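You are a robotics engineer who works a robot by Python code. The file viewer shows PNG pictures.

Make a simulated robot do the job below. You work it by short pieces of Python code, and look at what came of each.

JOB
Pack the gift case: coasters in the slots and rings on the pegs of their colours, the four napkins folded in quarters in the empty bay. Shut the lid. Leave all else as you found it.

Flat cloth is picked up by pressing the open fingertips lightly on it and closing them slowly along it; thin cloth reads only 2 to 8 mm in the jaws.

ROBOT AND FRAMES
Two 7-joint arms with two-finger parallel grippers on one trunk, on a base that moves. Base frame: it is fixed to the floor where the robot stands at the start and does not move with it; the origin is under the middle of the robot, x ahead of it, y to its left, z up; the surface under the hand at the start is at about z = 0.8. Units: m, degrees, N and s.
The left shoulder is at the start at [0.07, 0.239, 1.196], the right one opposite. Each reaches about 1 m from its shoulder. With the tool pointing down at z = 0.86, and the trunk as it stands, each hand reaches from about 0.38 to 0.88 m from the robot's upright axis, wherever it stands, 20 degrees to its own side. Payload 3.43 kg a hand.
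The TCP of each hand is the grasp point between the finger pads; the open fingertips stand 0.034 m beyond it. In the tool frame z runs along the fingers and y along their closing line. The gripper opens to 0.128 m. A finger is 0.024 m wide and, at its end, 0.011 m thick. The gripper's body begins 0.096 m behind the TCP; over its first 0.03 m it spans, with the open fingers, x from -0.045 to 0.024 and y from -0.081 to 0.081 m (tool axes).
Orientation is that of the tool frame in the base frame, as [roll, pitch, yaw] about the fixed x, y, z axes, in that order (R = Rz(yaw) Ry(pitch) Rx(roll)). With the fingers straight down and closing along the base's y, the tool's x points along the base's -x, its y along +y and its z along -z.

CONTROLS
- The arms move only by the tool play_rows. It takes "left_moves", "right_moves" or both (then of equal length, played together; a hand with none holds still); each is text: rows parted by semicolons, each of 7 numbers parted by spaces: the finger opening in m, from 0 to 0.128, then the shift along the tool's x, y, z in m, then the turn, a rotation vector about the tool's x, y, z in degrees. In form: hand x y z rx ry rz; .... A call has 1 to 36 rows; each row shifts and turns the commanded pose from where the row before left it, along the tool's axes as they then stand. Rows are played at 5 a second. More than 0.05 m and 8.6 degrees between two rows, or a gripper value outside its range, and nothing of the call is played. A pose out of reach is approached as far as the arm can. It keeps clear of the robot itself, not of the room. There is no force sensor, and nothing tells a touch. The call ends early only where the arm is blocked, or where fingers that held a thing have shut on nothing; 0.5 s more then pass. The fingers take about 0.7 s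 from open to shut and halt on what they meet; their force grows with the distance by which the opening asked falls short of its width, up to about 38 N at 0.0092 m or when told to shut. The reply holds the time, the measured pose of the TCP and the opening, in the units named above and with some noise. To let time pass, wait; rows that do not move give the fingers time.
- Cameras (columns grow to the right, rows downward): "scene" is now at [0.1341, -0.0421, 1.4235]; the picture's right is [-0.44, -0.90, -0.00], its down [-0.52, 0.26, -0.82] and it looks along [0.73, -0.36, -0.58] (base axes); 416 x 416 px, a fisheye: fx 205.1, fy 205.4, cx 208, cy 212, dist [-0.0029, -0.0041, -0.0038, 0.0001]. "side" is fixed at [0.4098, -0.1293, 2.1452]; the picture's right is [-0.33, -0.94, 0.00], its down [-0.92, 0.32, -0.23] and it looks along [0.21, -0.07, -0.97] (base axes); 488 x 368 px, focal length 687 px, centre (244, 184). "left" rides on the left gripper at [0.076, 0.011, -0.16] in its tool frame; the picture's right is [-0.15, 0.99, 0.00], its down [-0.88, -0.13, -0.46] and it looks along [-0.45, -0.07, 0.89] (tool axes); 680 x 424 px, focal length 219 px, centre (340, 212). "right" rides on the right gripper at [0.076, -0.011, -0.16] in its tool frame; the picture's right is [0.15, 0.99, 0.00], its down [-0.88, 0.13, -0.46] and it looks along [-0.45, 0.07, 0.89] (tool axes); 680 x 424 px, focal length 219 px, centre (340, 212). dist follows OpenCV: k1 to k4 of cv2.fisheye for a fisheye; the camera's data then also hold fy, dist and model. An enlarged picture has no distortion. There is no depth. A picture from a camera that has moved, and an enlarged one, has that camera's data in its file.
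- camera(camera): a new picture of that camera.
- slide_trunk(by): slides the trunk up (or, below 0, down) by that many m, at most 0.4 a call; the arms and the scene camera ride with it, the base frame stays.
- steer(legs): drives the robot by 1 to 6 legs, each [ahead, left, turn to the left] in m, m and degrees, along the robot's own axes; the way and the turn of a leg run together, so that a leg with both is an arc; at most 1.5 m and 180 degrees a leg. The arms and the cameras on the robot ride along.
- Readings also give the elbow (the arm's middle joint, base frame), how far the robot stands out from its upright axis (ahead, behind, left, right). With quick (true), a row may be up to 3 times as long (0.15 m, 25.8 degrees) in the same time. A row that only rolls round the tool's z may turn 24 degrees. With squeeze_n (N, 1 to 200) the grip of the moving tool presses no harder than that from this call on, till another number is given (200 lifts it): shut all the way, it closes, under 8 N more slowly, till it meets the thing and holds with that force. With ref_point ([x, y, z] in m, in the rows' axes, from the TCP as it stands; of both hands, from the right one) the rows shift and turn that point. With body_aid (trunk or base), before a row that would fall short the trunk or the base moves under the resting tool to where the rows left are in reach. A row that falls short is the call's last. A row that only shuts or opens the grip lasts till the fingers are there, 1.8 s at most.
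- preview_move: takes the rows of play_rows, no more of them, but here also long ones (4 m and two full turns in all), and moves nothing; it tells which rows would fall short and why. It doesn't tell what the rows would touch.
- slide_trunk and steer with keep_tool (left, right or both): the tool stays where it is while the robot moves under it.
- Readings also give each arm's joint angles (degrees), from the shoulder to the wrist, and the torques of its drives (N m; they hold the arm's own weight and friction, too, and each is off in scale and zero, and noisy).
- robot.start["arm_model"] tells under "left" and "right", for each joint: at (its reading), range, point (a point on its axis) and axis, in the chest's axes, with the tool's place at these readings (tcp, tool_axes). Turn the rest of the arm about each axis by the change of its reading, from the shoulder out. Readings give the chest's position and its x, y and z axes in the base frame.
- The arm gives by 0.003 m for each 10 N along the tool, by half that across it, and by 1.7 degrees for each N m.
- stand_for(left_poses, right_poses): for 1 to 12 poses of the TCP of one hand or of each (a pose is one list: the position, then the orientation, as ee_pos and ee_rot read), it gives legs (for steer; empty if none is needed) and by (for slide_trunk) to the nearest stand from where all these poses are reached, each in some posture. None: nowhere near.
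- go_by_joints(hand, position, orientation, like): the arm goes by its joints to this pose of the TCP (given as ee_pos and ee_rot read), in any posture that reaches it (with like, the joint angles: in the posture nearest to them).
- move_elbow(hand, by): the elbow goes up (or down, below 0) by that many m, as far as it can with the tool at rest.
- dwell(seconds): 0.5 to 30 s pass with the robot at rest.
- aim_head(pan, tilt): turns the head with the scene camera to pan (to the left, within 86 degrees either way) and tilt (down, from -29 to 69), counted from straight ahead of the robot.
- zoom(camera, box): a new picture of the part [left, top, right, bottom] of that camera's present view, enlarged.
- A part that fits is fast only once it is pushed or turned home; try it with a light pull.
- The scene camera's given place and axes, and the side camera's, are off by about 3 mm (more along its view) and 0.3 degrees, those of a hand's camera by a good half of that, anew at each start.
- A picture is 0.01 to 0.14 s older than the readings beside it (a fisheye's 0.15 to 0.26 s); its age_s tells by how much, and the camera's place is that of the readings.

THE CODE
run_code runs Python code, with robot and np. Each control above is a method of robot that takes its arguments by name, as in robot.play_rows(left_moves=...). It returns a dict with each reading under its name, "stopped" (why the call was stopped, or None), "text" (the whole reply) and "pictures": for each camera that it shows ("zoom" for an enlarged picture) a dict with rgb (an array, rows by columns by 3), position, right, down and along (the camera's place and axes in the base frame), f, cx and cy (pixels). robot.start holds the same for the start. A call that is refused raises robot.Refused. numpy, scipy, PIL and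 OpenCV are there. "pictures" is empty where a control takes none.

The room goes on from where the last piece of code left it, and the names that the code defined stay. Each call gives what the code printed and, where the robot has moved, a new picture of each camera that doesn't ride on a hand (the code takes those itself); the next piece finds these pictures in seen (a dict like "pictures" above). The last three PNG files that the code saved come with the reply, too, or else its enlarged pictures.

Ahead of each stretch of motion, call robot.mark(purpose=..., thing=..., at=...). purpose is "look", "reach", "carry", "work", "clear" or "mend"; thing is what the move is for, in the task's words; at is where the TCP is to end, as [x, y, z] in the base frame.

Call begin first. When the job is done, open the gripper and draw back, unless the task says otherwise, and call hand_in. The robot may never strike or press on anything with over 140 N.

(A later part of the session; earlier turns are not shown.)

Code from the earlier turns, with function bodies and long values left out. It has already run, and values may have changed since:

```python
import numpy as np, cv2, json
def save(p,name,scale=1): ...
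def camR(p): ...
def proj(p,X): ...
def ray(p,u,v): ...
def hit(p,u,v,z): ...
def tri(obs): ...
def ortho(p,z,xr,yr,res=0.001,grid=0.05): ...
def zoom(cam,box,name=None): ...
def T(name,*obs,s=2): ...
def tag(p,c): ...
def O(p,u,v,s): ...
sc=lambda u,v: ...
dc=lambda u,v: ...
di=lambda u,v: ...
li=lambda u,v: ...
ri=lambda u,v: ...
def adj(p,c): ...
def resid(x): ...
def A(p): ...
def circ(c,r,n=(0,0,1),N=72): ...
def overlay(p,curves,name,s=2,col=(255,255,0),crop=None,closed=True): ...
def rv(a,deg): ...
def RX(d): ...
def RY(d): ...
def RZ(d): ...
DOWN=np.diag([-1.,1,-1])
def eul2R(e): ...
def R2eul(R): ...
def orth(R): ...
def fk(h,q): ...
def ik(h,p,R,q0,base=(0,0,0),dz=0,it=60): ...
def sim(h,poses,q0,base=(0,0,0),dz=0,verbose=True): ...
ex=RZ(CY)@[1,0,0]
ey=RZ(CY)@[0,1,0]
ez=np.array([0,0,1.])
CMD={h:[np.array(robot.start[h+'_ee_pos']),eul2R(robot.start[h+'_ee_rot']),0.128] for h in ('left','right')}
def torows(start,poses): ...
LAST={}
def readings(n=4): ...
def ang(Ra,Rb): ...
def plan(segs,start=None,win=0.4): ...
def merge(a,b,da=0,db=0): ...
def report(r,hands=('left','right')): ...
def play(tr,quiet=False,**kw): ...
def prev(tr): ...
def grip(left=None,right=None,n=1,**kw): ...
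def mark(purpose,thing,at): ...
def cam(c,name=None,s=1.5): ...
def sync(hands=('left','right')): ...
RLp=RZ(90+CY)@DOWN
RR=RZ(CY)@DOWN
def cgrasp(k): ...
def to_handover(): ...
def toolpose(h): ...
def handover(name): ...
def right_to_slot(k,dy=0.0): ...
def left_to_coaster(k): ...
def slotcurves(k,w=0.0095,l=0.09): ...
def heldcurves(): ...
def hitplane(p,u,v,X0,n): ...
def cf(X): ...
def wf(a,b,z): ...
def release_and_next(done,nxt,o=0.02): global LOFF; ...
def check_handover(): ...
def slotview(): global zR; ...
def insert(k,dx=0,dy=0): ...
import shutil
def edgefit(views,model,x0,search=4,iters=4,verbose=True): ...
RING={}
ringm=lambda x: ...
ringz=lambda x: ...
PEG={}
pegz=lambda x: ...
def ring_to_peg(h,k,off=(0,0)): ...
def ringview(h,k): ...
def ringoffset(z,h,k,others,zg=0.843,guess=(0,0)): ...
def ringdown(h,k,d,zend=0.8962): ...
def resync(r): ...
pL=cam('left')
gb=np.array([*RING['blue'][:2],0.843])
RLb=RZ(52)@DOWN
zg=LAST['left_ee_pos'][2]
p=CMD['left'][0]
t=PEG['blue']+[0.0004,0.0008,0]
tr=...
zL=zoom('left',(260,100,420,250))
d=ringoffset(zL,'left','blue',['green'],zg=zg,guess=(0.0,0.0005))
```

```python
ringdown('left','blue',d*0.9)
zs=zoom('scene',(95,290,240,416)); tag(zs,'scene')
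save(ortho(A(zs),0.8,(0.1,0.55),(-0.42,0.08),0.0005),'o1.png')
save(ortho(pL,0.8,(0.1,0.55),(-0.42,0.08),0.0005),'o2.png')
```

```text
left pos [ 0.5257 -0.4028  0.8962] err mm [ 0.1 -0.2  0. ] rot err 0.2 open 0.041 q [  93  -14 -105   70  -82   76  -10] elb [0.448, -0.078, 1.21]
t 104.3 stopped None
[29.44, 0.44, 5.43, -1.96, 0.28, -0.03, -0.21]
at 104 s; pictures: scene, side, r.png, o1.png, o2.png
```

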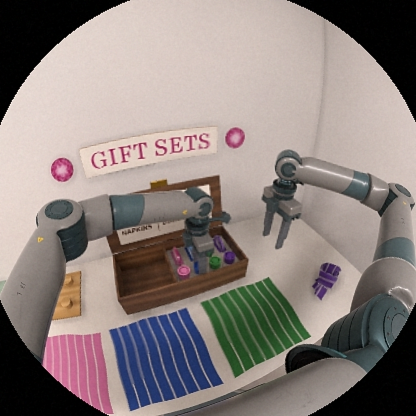

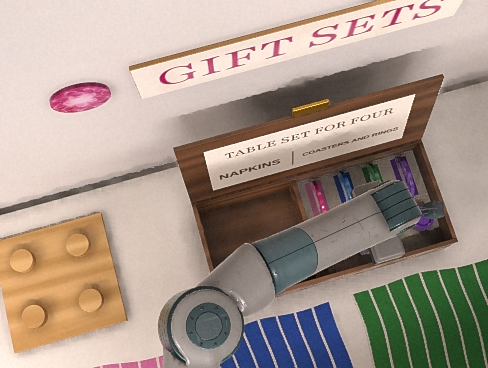

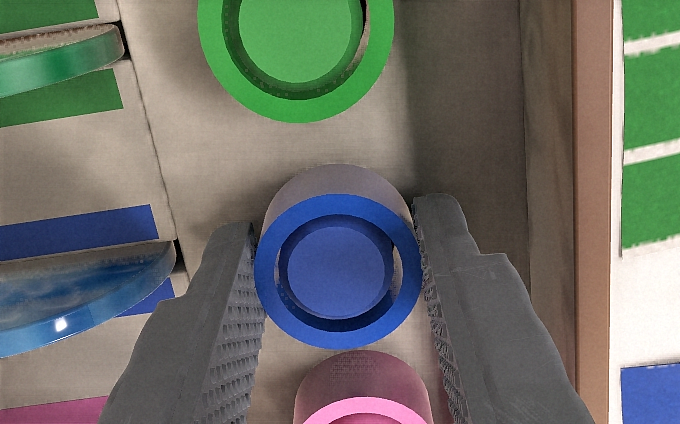

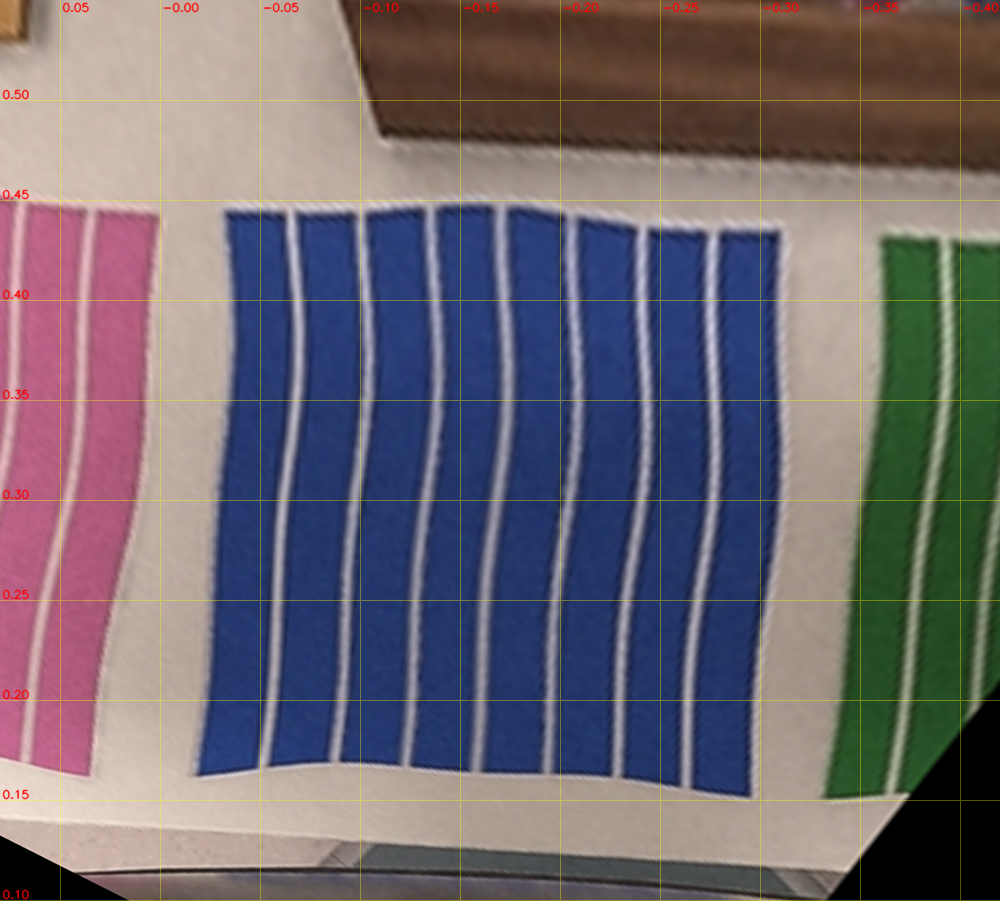

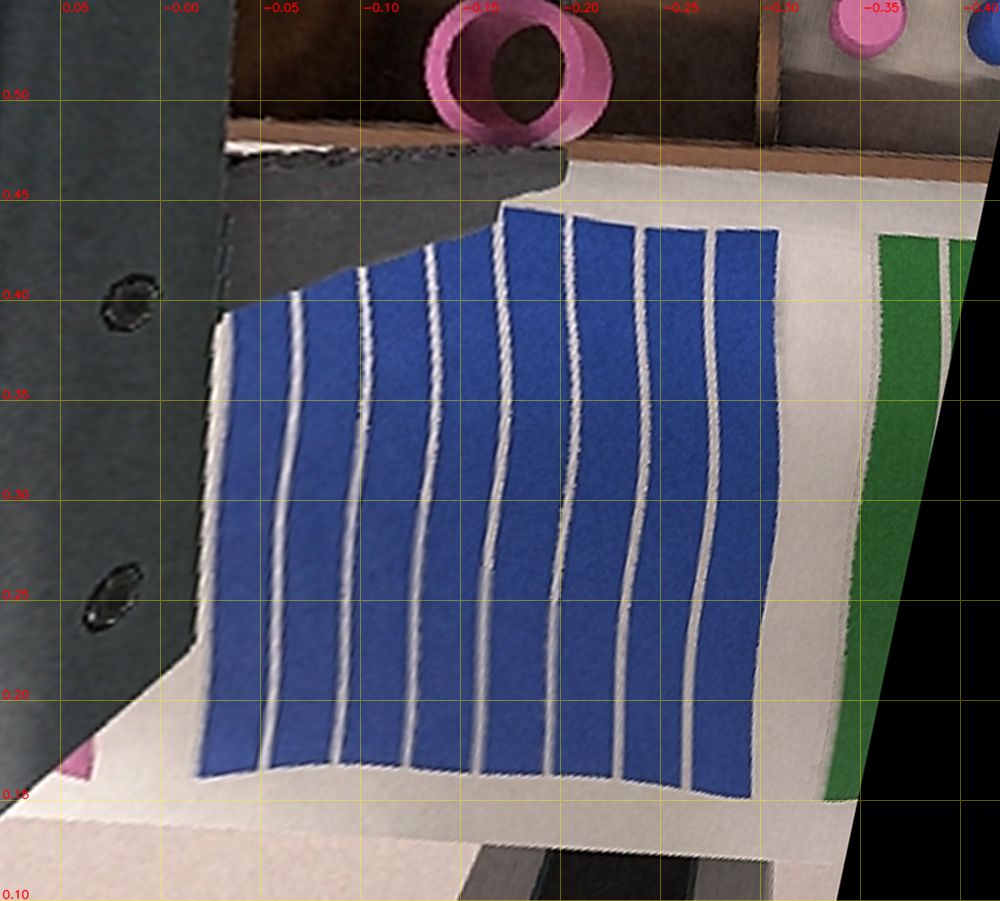

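```python
TIP=0.034
def tcp(tip,R): return np.asarray(tip,float)-TIP*R[:,2]
BASE=(-0.17,-0.16,0)
qL=LAST['left_joint angles']; qR=LAST['right_joint angles']
def tiltR(th,R=RLp): return rv(ey,th)@R
print(tiltR(30)[:,2])
for nm,(pl,pr) in dict(blue=((0.306,-0.075),(0.297,-0.259)),pink=((0.33,0.245),(0.315,0.06)),green=((0.294,-0.395),(0.28,-0.58))).items():
    print(nm)
    for h,p,q in (('left',pl,qL),('right',pr,qR)):
        P=np.array([*p,0.8])
        sim(h,[(tcp(P,RLp),RLp),(tcp(P-0.11*ex+0.13*ez,tiltR(15)),tiltR(15)),(tcp(P+0.01*ex+0.015*ez,tiltR(30)),tiltR(30))],q,BASE)
Rb_=rv(ex,-25)@RR; print(Rb_[:,2])
sim('left',[(tcp([0.27,-0.17,0.8],RR),RR),(tcp(wf(0.1,0.27,1.04),rv(ex,-10)@RR),rv(ex,-10)@RR),(tcp(wf(0.1,0.27,0.93),rv(ex,-15)@RR),rv(ex,-15)@RR),(tcp(wf(0.1,0.385,0.825),Rb_),Rb_)],qL,BASE)
```

```text
[-0.49915577  0.02904337 -0.8660254 ]
blue
left [ 0.306 -0.075  0.834] q [  97   23 -121  119  -98   62    3] err 0.0000 elbow [0.31 0.22 1.23]
left [ 0.205 -0.069  0.963] q [ 108   27 -112  129  -70   69    0] err 0.0000 elbow [0.28 0.25 1.3 ]
left [ 0.333 -0.077  0.844] q [  91   19 -115   90  -61   80  -32] err 0.0000 elbow [0.32 0.19 1.19]
right [ 0.297 -0.259  0.834] q [  82   31 -103  122   76  -80    6] err 0.0000 elbow [ 0.28 -0.59  1.14]
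right [ 0.196 -0.253  0.963] q [ 91  31 -93 132 104 -84  13] err 0.0000 elbow [ 0.29 -0.59  1.2 ]
right [ 0.324 -0.261  0.844] q [ 79  27 -97  94 108 -89 -21] err 0.0000 elbow [ 0.29 -0.56  1.12]
pink
left [0.33  0.245 0.834] q [ 104   64 -129  115  -96   63  -43] err 0.0001 elbow [0.11 0.45 1.22]
left [0.229 0.251 0.963] q [ 121   71 -128  124  -76   88  -45] err 0.0000 elbow [0.05 0.48 1.26]
left [0.357 0.243 0.844] q [  98   46 -128   85  -65   85  -64] err 0.0000 elbow [0.22 0.37 1.22]
right [0.315 0.06  0.834] q [  81  -13 -100   80   83  -81    8] err 0.0002 elbow [ 0.31 -0.27  1.13]
right [0.214 0.066 0.963] q [ 86 -13 -87  89 101 -89  16] err 0.0000 elbow [ 0.31 -0.27  1.17]
right [0.342 0.058 0.844] q [ 75 -18 -90  46 105 -95 -23] err 0.0001 elbow [ 0.29 -0.24  1.09]
green
left [ 0.294 -0.395  0.834] q [  88  -17 -108   81  -89   72    4] err 0.0002 elbow [ 0.3  -0.07  1.17]
left [ 0.193 -0.389  0.963] q [ 95 -15 -96  90 -70  80   9] err 0.0000 elbow [ 0.31 -0.06  1.23]
left [ 0.321 -0.397  0.844] q [ 76 -22 -93  43 -74  96 -28] err 0.0001 elbow [ 0.28 -0.11  1.1 ]
right [ 0.28  -0.58   0.834] q [  85   74 -106  122   78  -73  -37] err 0.0000 elbow [ 0.05 -0.8   1.17]
right [ 0.179 -0.574  0.963] q [  98   81 -100  132  102  -97  -36] err 0.0000 elbow [ 0.   -0.82  1.2 ]
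right [ 0.307 -0.582  0.844] q [  85   59 -106   94  105  -94  -53] err 0.0000 elbow [ 0.15 -0.75  1.17]
[-0.02454852 -0.42190469 -0.90630779]
left [ 0.27  -0.17   0.834] q [  95   10 -117  117  -98   65  -76] err 0.0000 elbow [0.33 0.13 1.22]
left [ 0.573 -0.289  1.073] q [ 101  -13  -98   29  -68   88 -141] err 0.0000 elbow [ 0.31 -0.05  1.27]
left [ 0.573 -0.286  0.963] q [  93   -7  -99   41  -70   76 -138] err 0.0002 elbow [ 0.32 -0.    1.21]
left [ 0.58  -0.166  0.856] q [  83   12  -98   55  -70   63 -147] err 0.0000 elbow [0.32 0.14 1.14]
at 104 s; pictures: none, as the robot has not moved
```

```python
PL=np.array([0.306,-0.075,0.8]); PR=np.array([0.297,-0.259,0.8])
mark('clear','blue ring',CMD['left'][0]+[0,0,0.06])
grip(left=0.052,quiet=True); p=CMD['left'][0]
db=np.array([-0.14,0.02,0])
a=plan([dict(left=([p[0],p[1],0.962],),v=0.16),dict(left=(PL-db+[0,0,0.16],RLp,0.06))])
b=plan([dict(right=(PR-db+[0,0,0.165],RLp,0.06))])
tr=merge(a,b,db=2); prev(tr)
mark('reach','blue napkin',PL+[0,0,TIP])
play(tr)
r=robot.steer(legs=[[-0.14,0.02,0]]); resync(r)
pL=cam('left'); pR=cam('right')
save(ortho(pL,0.8,(0.1,0.55),(-0.42,0.08),0.0006),'o1.png'); save(ortho(pR,0.8,(0.1,0.55),(-0.52,-0.02),0.0006),'o2.png')
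```

```text
12 rows; every row is in reach
left pos [ 0.4468 -0.0956  0.9591] err mm [ 0.8 -0.6 -0.9] rot err 0.2 open 0.0611 q [ 104   28 -106  123  -85   75    0] elb [0.426, 0.233, 1.279]
right pos [ 0.4365 -0.2797  0.965 ] err mm [-0.5 -0.7 -0. ] rot err 0.1 open 0.0598 q [ 96  31 -96 126  92 -85   7] elb [0.42, -0.616, 1.231]
t 108.8 stopped None
base [-0.1636, -0.1623, -0.3] chest [-0.16, -0.1596, 1.1961] [0.54, 0.3, 0.49, 0.5]
left pos [ 0.311  -0.0758  0.9589] err mm [0. 0. 0.] rot err 0.0 open 0.0611 q [ 104   28 -106  123  -85   75    0] elb [0.29, 0.253, 1.279]
right pos [ 0.3008 -0.2607  0.9643] err mm [0. 0. 0.] rot err 0.0 open 0.0598 q [ 96  32 -96 126  92 -85   7] elb [0.283, -0.597, 1.23]
t 110.9 stopped None
at 111 s; pictures: scene, side, o1.png, o2.png
```

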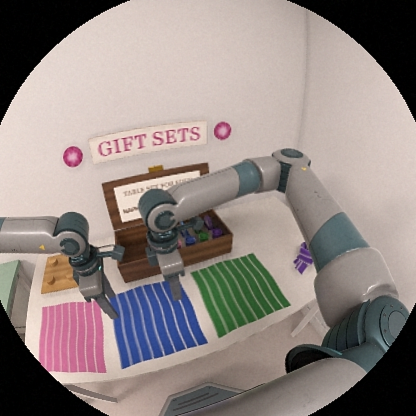

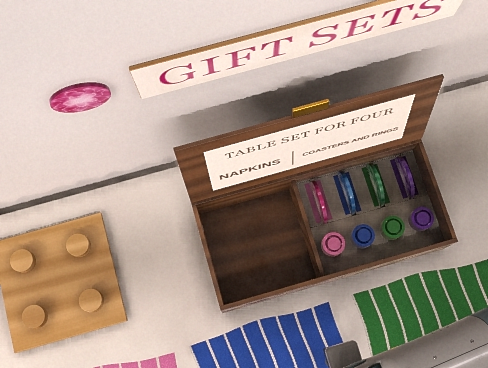

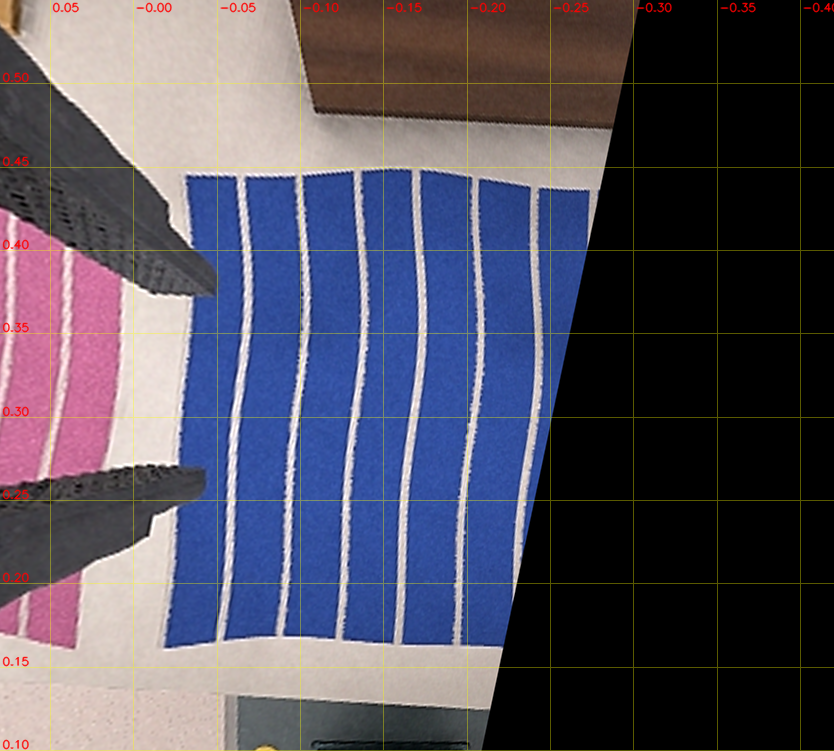

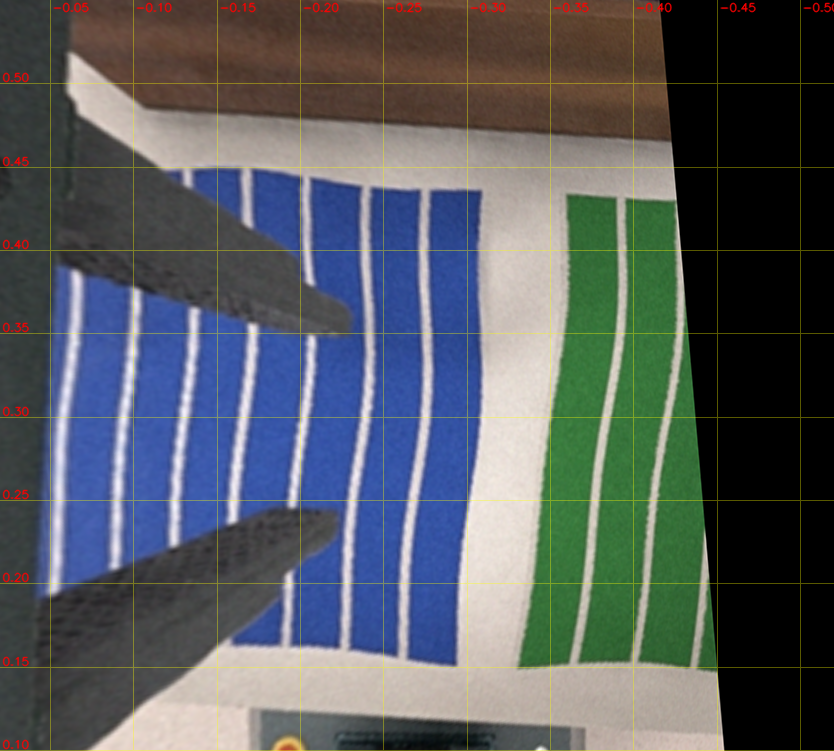

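```python
mark('look','blue napkin',CMD['left'][0])
r=robot.aim_head(pan=0,tilt=50); LAST.update(r)
print(LAST['left_joint torques'],LAST['right_joint torques'])
ZP=0.8335
mark('reach','blue napkin',[*PL[:2],ZP])
tr=plan([dict(left=([*PL[:2],0.85],RLp,0.06),right=([*PR[:2],0.85],RLp,0.06),v=0.18),dict(left=([*PL[:2],ZP],),right=([*PR[:2],ZP],),v=0.04)])
play(tr)
print(LAST['left_joint torques'],LAST['right_joint torques'])
def hz(s=1.3,box=(220,90,460,250)):
    a=zoom('left',box); b=zoom('right',box)
    save(np.vstack([a['rgb'],b['rgb']]),'hz.png',s); return a,b
a,b=hz()
```

```text
[27.06, -0.12, 5.69, -1.2, 0.19, 0.02, -0.22] [22.27, -0.5, 9.94, -1.6, 0.06, 0.09, 0.0]
left pos [ 0.3054 -0.0748  0.8356] err mm [-0.6  0.2  2.1] rot err 0.2 open 0.0582 q [  92   26 -114  121 -101   69    3] elb [0.304, 0.24, 1.198]
right pos [ 0.297  -0.2585  0.8351] err mm [0.  0.5 1.6] rot err 0.1 open 0.0598 q [  84   30 -104  123   76  -79    8] elb [0.286, -0.588, 1.146]
t 114.3 stopped None
[25.45, -0.37, 4.88, 0.83, 0.23, -0.05, -0.27] [20.99, -0.01, 8.75, 0.1, 0.05, 0.24, -0.03]
at 114 s; pictures: scene, side, hz.png
```

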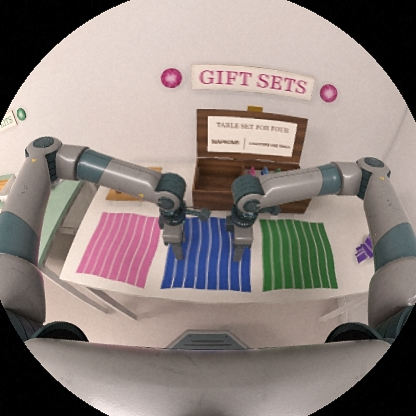

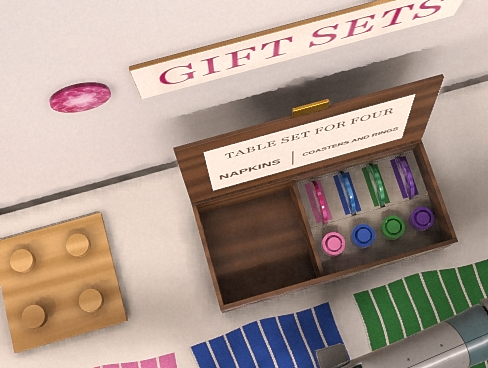

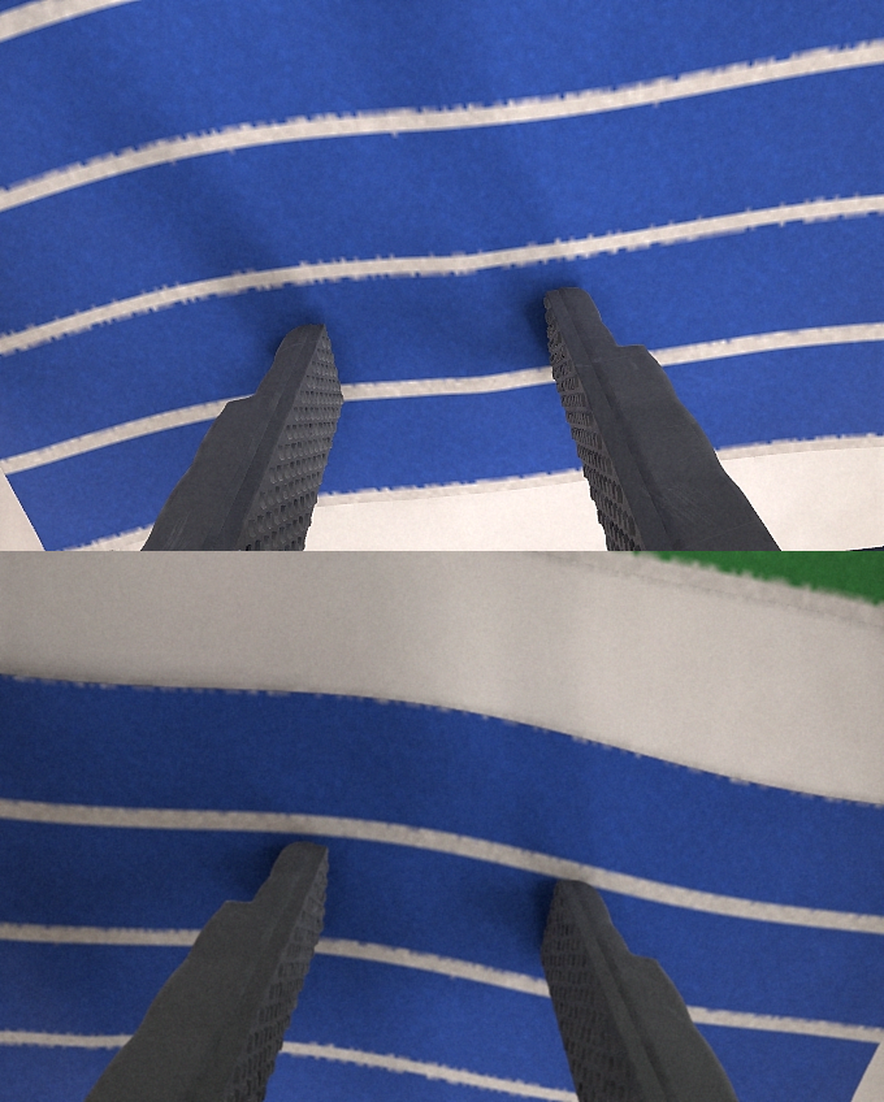

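```python
def slowclose(hands,step=0.006):
    o0=max(CMD[h][2] for h in hands); n=int(np.ceil(o0/step))
    tr={h:[(CMD[h][0],CMD[h][1],max(0.0,CMD[h][2]*(1-(i+1)/n))) for i in range(n)] for h in hands}
    for h in hands:
        tr[h]=[(p,R,(o if o>0.0125 else 0.0)) for p,R,o in tr[h]]
    return play(tr,squeeze_n=200)
mark('work','blue napkin',CMD['left'][0])
slowclose(['left','right'])
a,b=hz()
z=zoom('scene',(140,190,280,310)); save(z,'z1.png',2)
```

```text
left pos [ 0.306  -0.0751  0.8357] err mm [ 0.  -0.1  2.2] rot err 0.5 open 0.0022 q [  92   26 -114  121 -101   69    3] elb [0.304, 0.24, 1.198]
right pos [ 0.2963 -0.2592  0.8352] err mm [-0.7 -0.2  1.7] rot err 0.1 open 0.0022 q [  84   30 -104  123   76  -79    8] elb [0.285, -0.59, 1.146]
t 132.1 stopped None
at 132 s; pictures: scene, side, hz.png, z1.png
```

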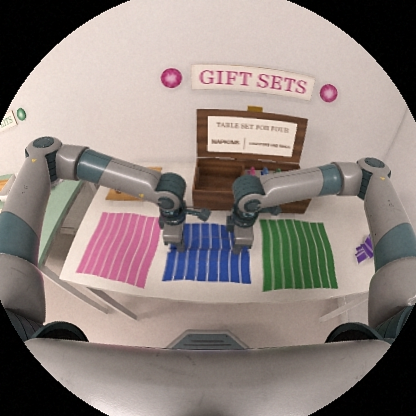

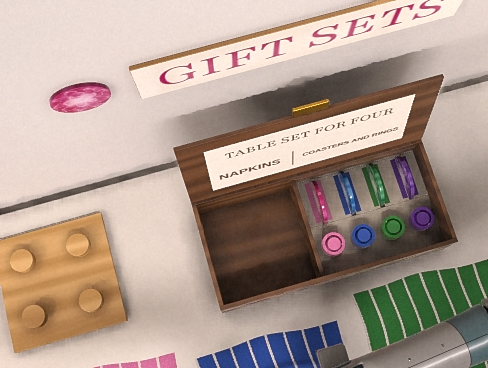

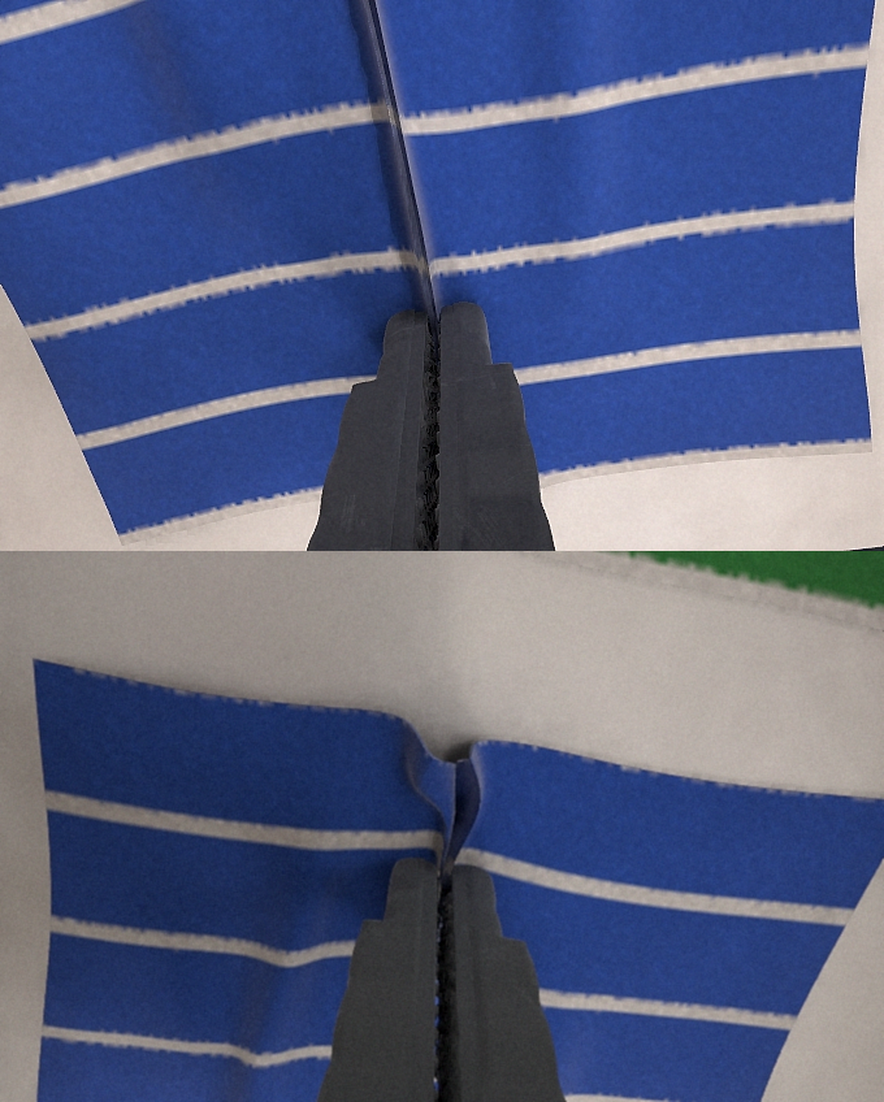

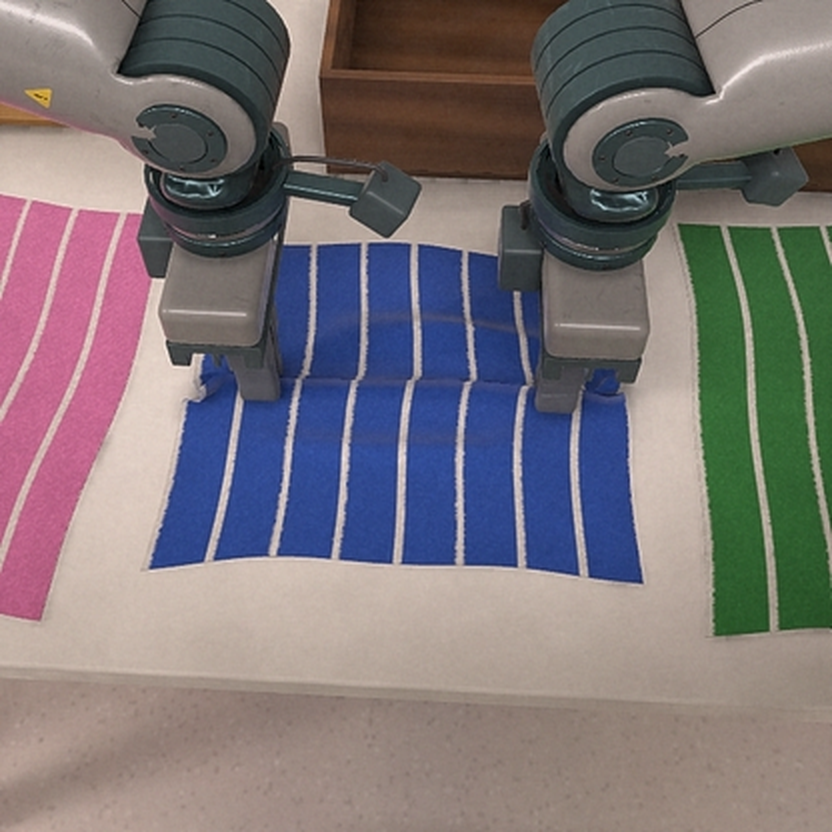

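```python
pL=cam('left'); pR=cam('right')
o1=ortho(pL,0.801,(0.13,0.48),(-0.25,0.02),0.0006); o2=ortho(pR,0.801,(0.13,0.48),(-0.37,-0.10),0.0006)
save(np.hstack([o1,o2]),'o1.png',1.3)
save(ortho(z,0.801,(0.1,0.5),(-0.37,0.03),0.0005),'o2.png')
```

```text
at 132 s; pictures: o1.png, o2.png
```

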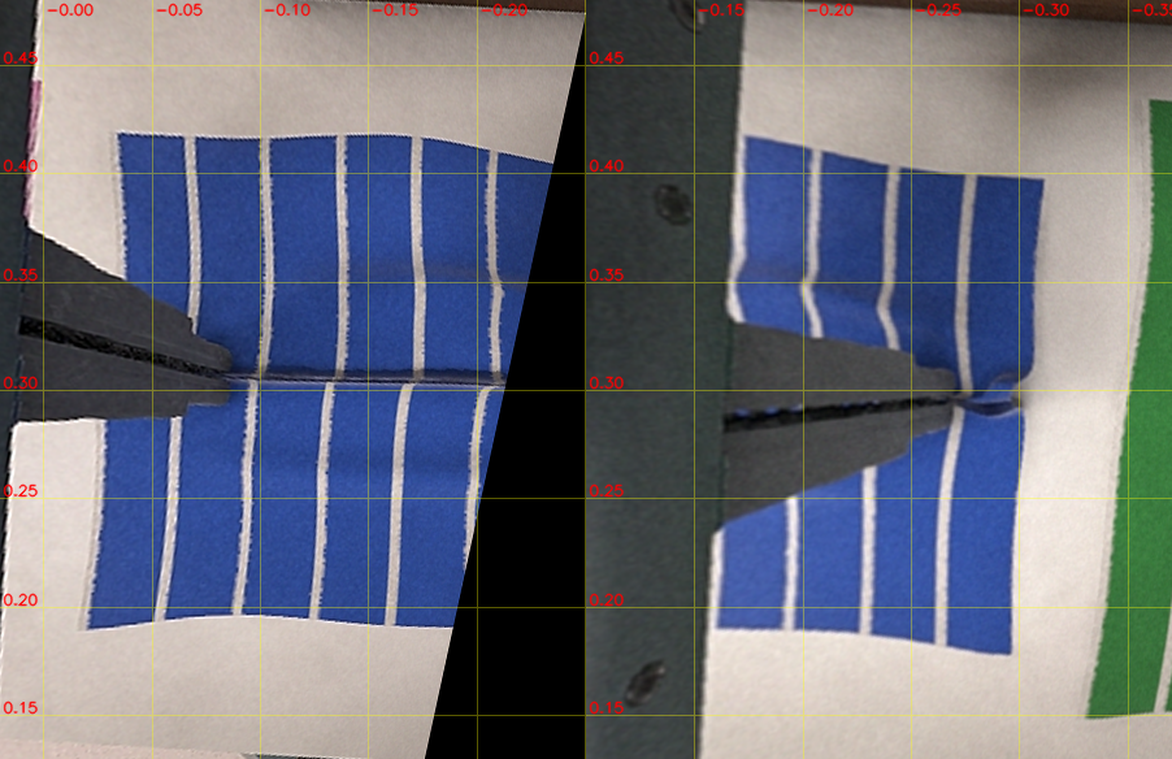

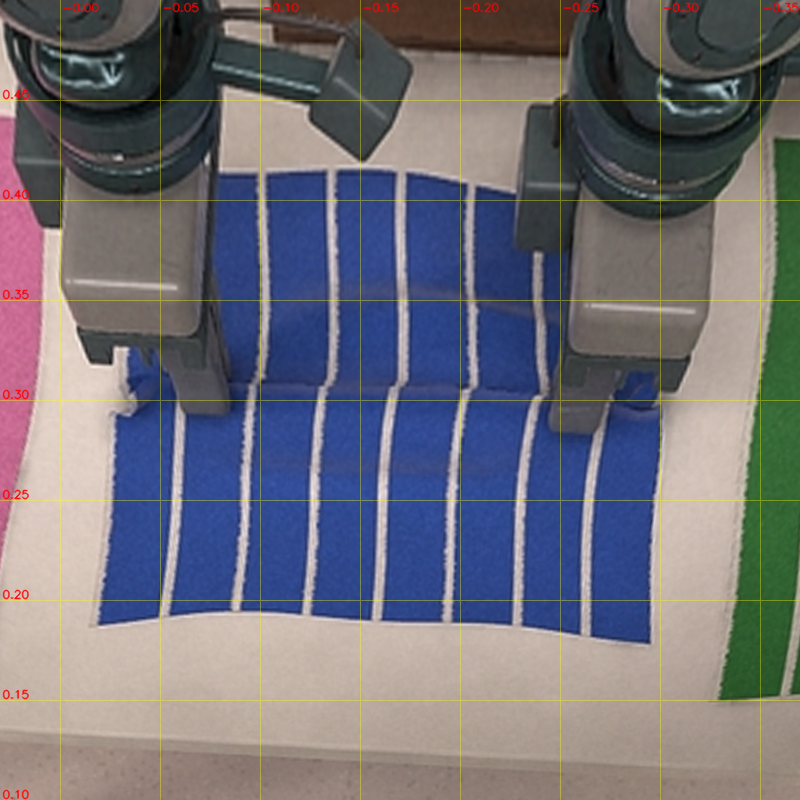

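```python
def both(PL,PR,dx,dz,th,o=None,**kw):
    R=tiltR(th)
    return dict(left=(tcp(PL+dx*ex+dz*ez,R),R,o),right=(tcp(PR+dx*ex+dz*ez,R),R,o),**kw)
tr=plan([both(PL,PR,0,0.03,0,v=0.1),both(PL,PR,-0.04,0.10,6,v=0.14),both(PL,PR,-0.105,0.128,12,v=0.14)])
prev(tr)
mark('work','blue napkin',tcp(PL+0.01*ex+0.015*ez,tiltR(30)))
play(tr)
a,b=hz(box=(190,60,490,260))
z=zoom('scene',(140,190,280,310)); save(z,'z1.png',2)
```

```text
9 rows; every row is in reach
left pos [ 0.2079 -0.0692  0.9611] err mm [-0.3  0.1 -0.2] rot err 0.2 open 0.0022 q [ 102   29 -105  132  -76   74    6] elb [0.29, 0.255, 1.273]
right pos [ 0.1985 -0.2537  0.9614] err mm [-0.7 -0.4  0.1] rot err 0.2 open 0.0022 q [ 93  31 -94 134 102 -83  16] elb [0.287, -0.591, 1.216]
t 134.5 stopped None
at 135 s; pictures: scene, side, hz.png, z1.png
```

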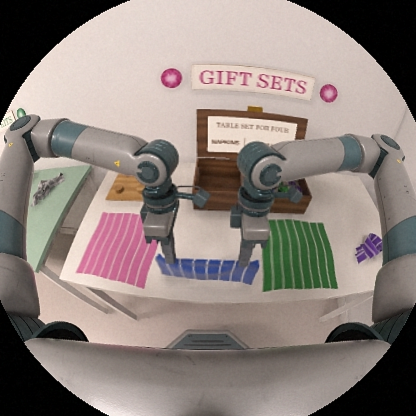

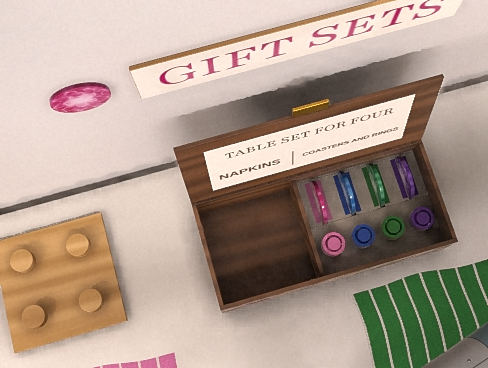

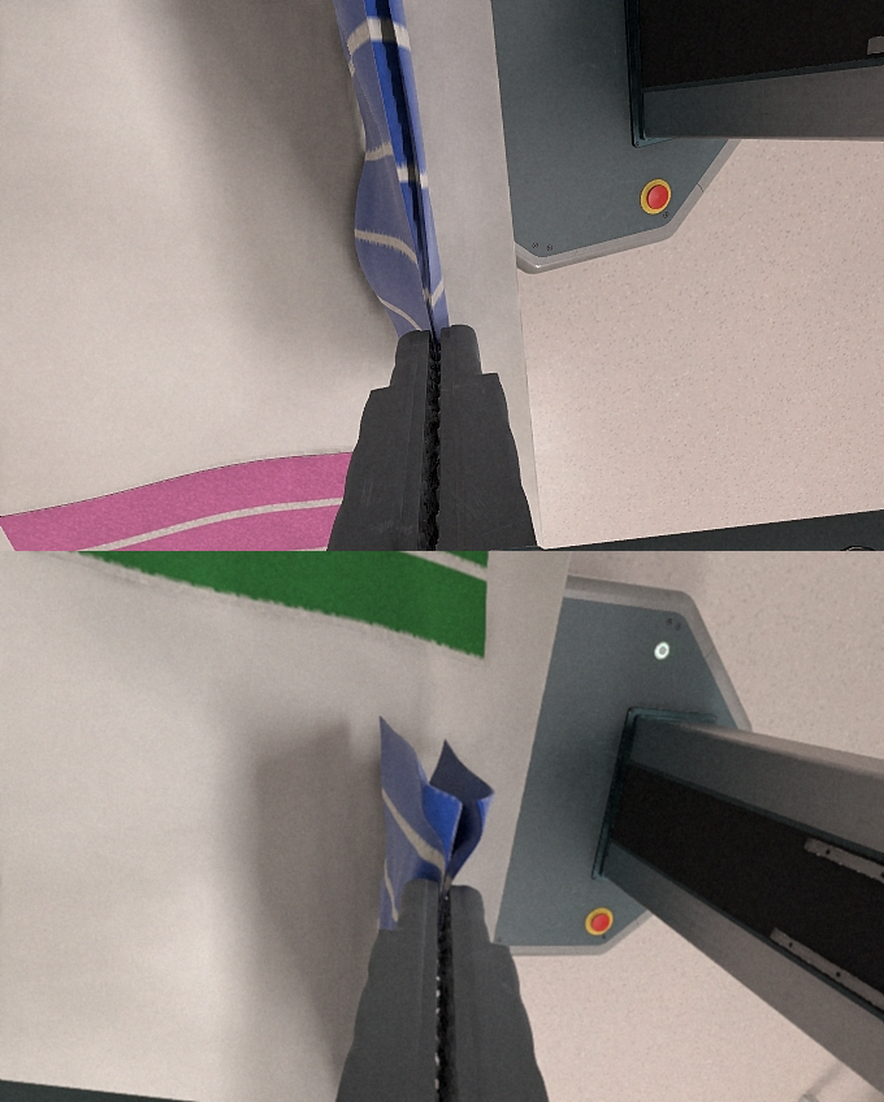

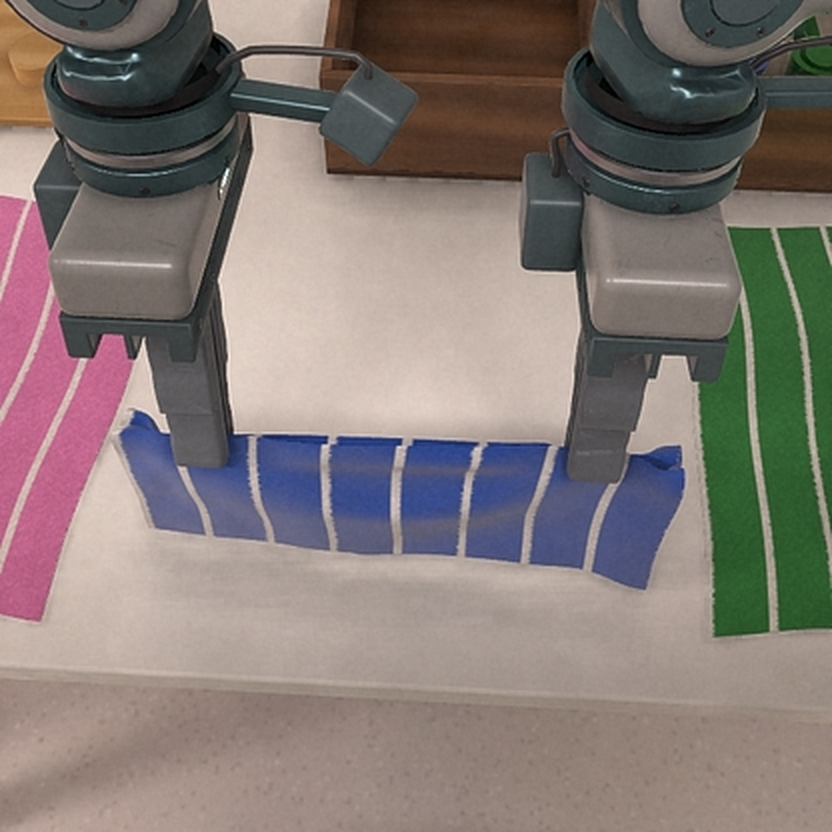

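```python
z=zoom('right',(310,95,390,185)); save(z,'z1.png',1.8)
z=zoom('left',(280,0,380,190)); save(z,'z2.png',1.8)
z=zoom('scene',(215,240,270,292)); save(z,'z3.png',2)
```

```text
at 135 s; pictures: z1.png, z2.png, z3.png
```

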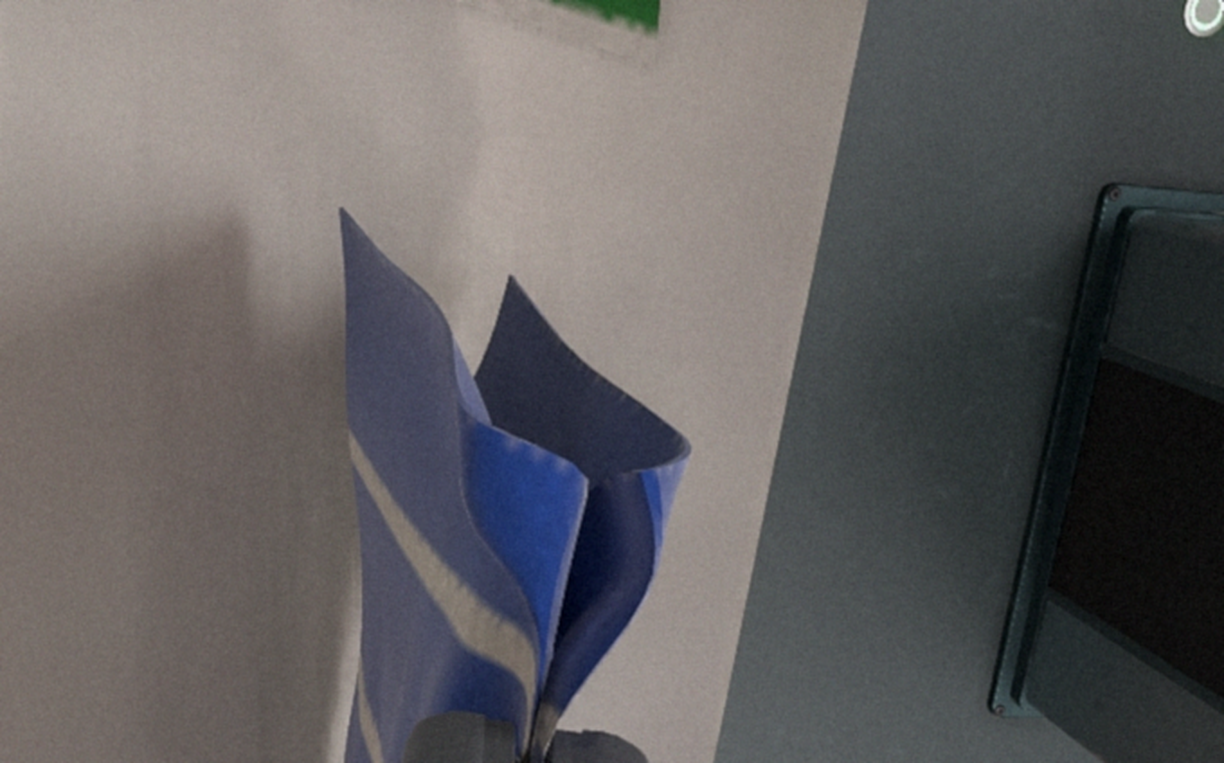

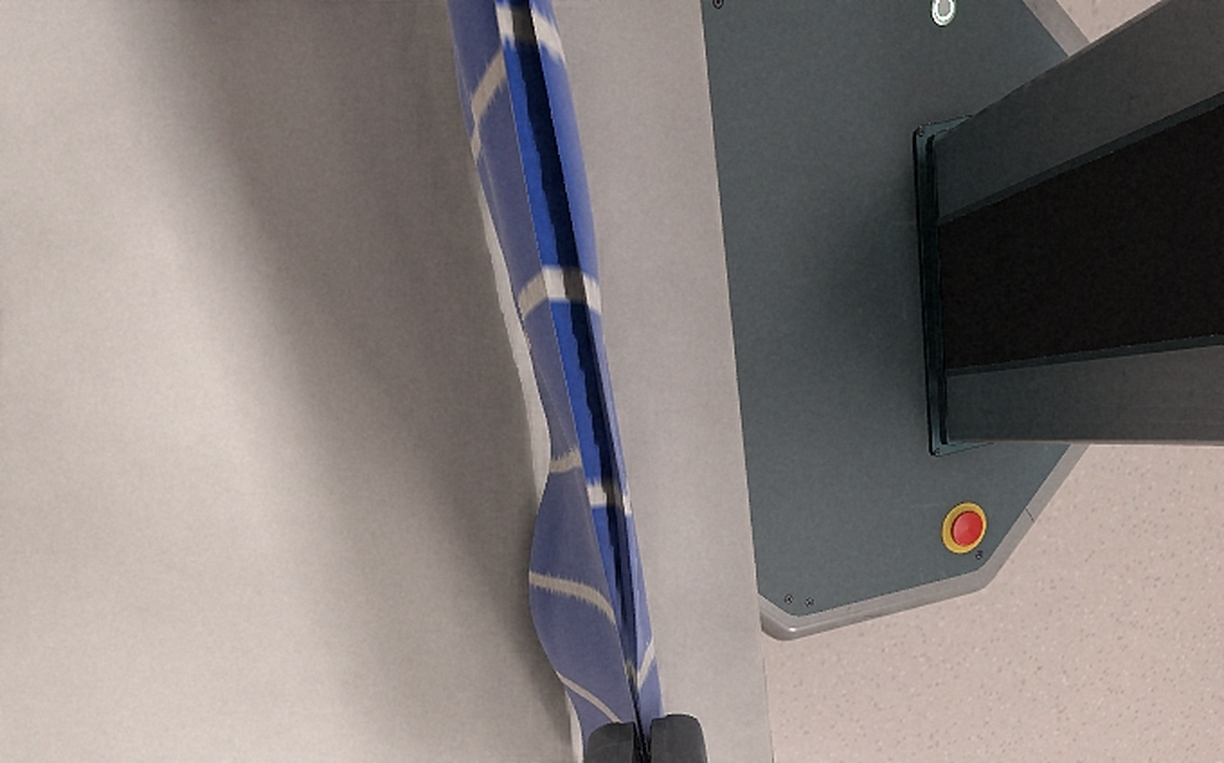

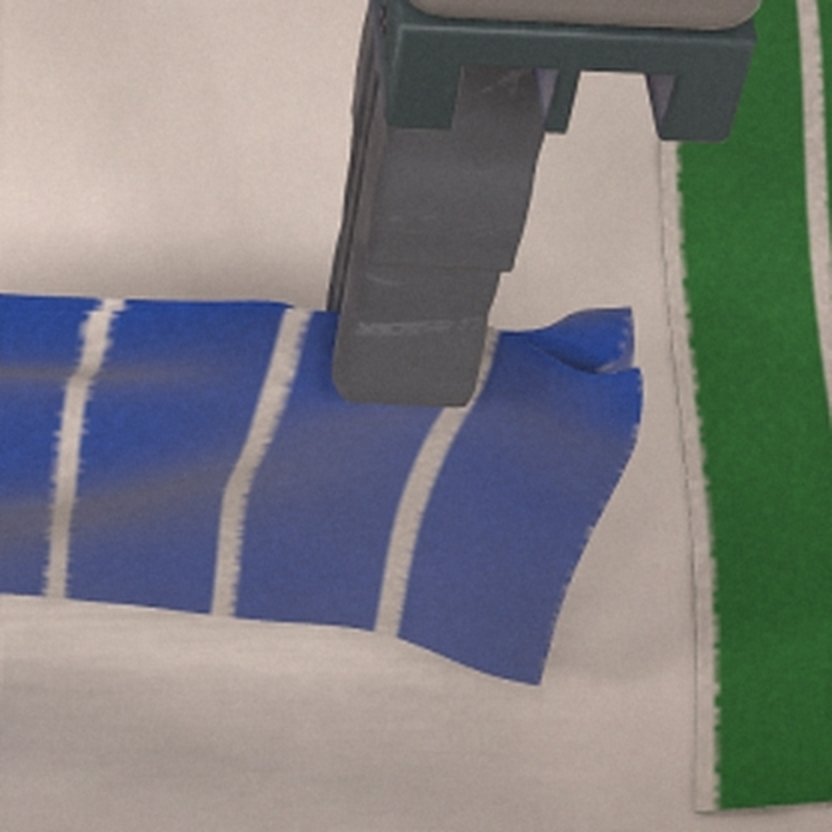

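```python
tr=plan([both(PL,PR,-0.07,0.098,18,v=0.08),both(PL,PR,-0.02,0.048,25,v=0.08),both(PL,PR,0.018,0.012,30,v=0.08)])
prev(tr)
play(tr)
a,b=hz(box=(190,60,490,260))
z=zoom('scene',(140,190,280,310)); save(z,'z1.png',2)
```

```text
14 rows; every row is in reach
left pos [ 0.3402 -0.077   0.842 ] err mm [-0.7  0.   0.6] rot err 0.3 open 0.0022 q [  87   21 -108   90  -66   84  -29] elb [0.315, 0.204, 1.163]
right pos [ 0.3317 -0.2609  0.8419] err mm [-0.2  0.1  0.5] rot err 0.4 open 0.0022 q [ 80  26 -98  94 108 -89 -21] elb [0.294, -0.562, 1.122]
t 138.7 stopped None
at 139 s; pictures: scene, side, hz.png, z1.png
```

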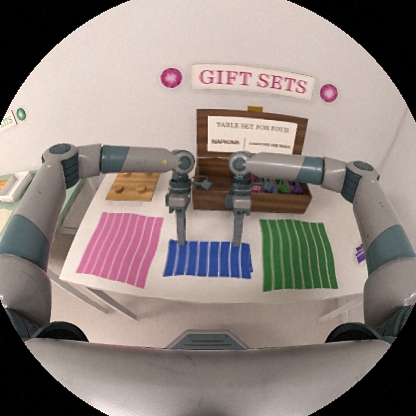

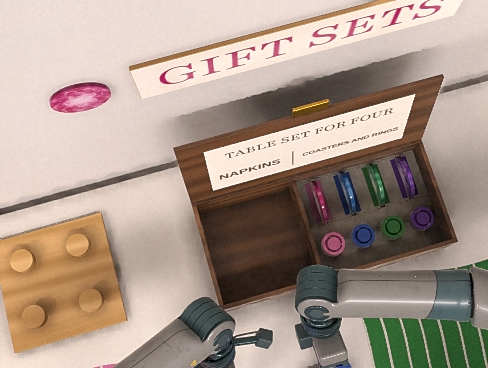

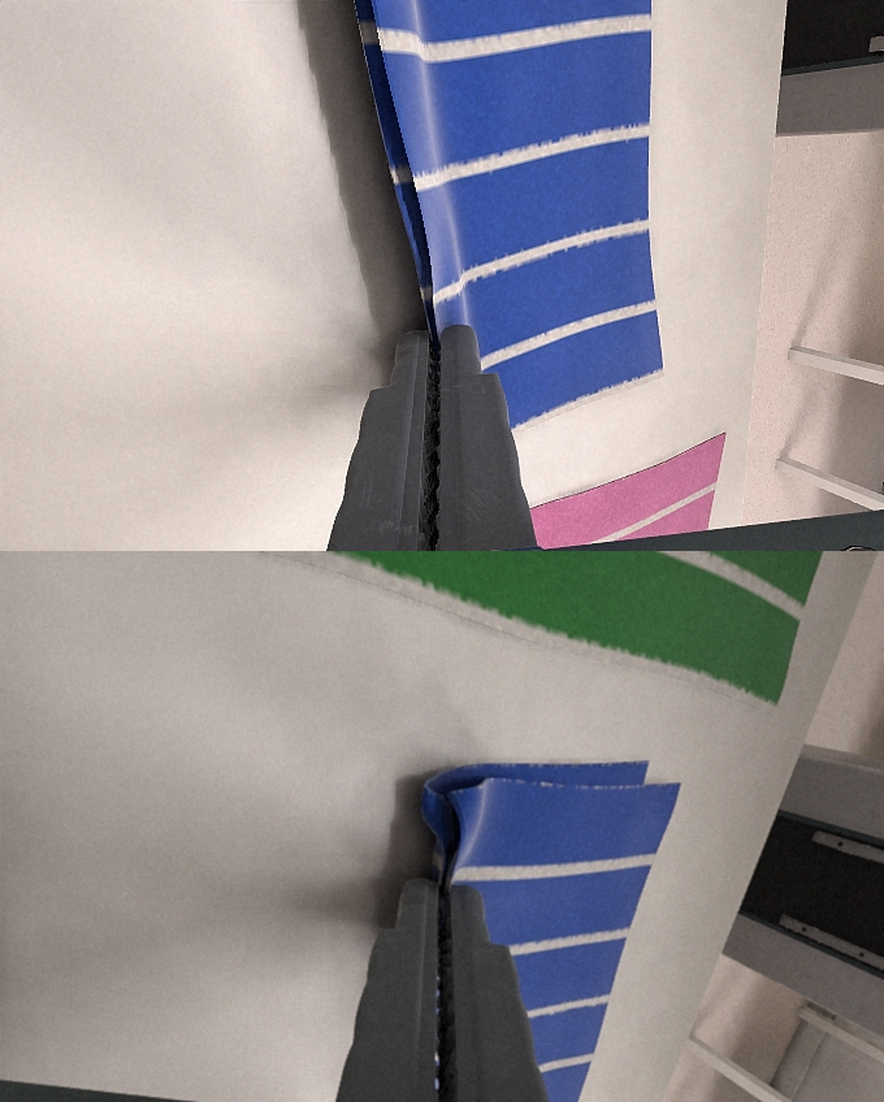

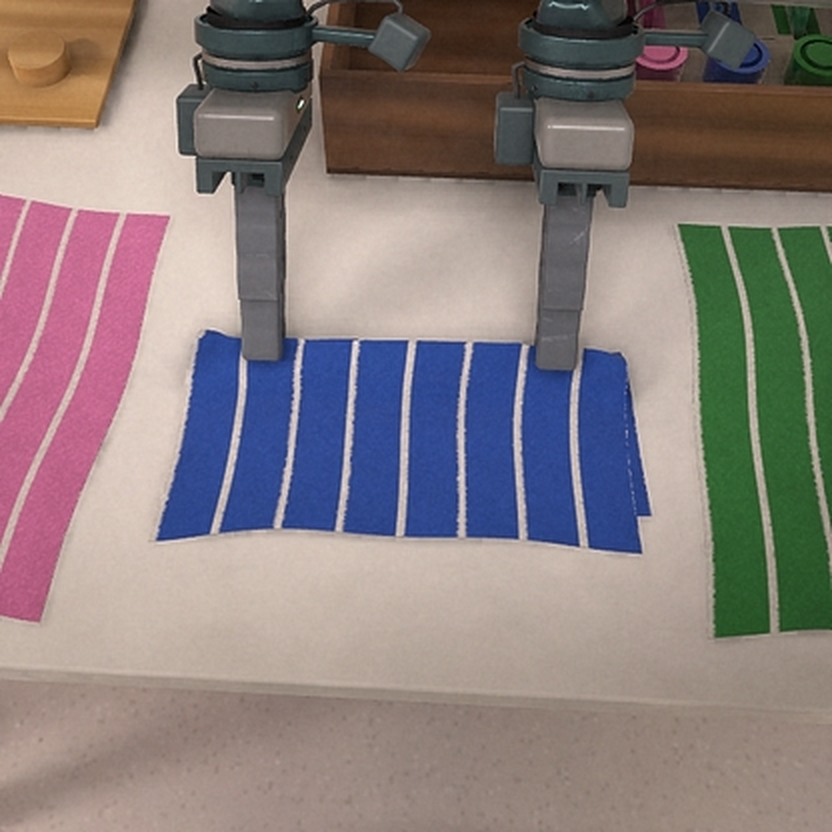

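```python
mark('clear','blue napkin',CMD['left'][0]+[0.03,0,0.05])
s1=[both(PL,PR,0.020,0.016,30,o=0.026,T=0.7),both(PL,PR,0.045,0.03,30,o=0.026,v=0.07),both(PL,PR,0.055,0.07,24,o=0.03,v=0.14)]
GR=np.array([0.28,-0.58,0.8])
mid=np.array([0.275,-0.165,0.8])
s2=[dict(left=(mid+[0,0,0.14],RR,0.05),right=(GR+[0,0,0.14],RLp,0.05))]
tr=plan(s1+s2); prev(tr)
play(tr)
pL=cam('left','l.png')
z=zoom('scene',(140,190,280,310)); save(z,'z1.png',2)
save(ortho(pL,0.802,(0.13,0.45),(-0.37,0.03),0.0004),'o1.png')
```

```text
21 rows; every row is in reach
left pos [ 0.2743 -0.1646  0.9404] err mm [-0.7  0.4  0.4] rot err 0.3 open 0.0499 q [  96   16 -100  121  -90   80  -79] elb [0.325, 0.167, 1.235]
right pos [ 0.2789 -0.5799  0.9404] err mm [-1.1  0.1  0.4] rot err 0.3 open 0.0512 q [ 91  77 -95 126  88 -86 -38] elb [0.029, -0.81, 1.199]
t 144.5 stopped None
at 145 s; pictures: scene, side, l.png, z1.png, o1.png
```

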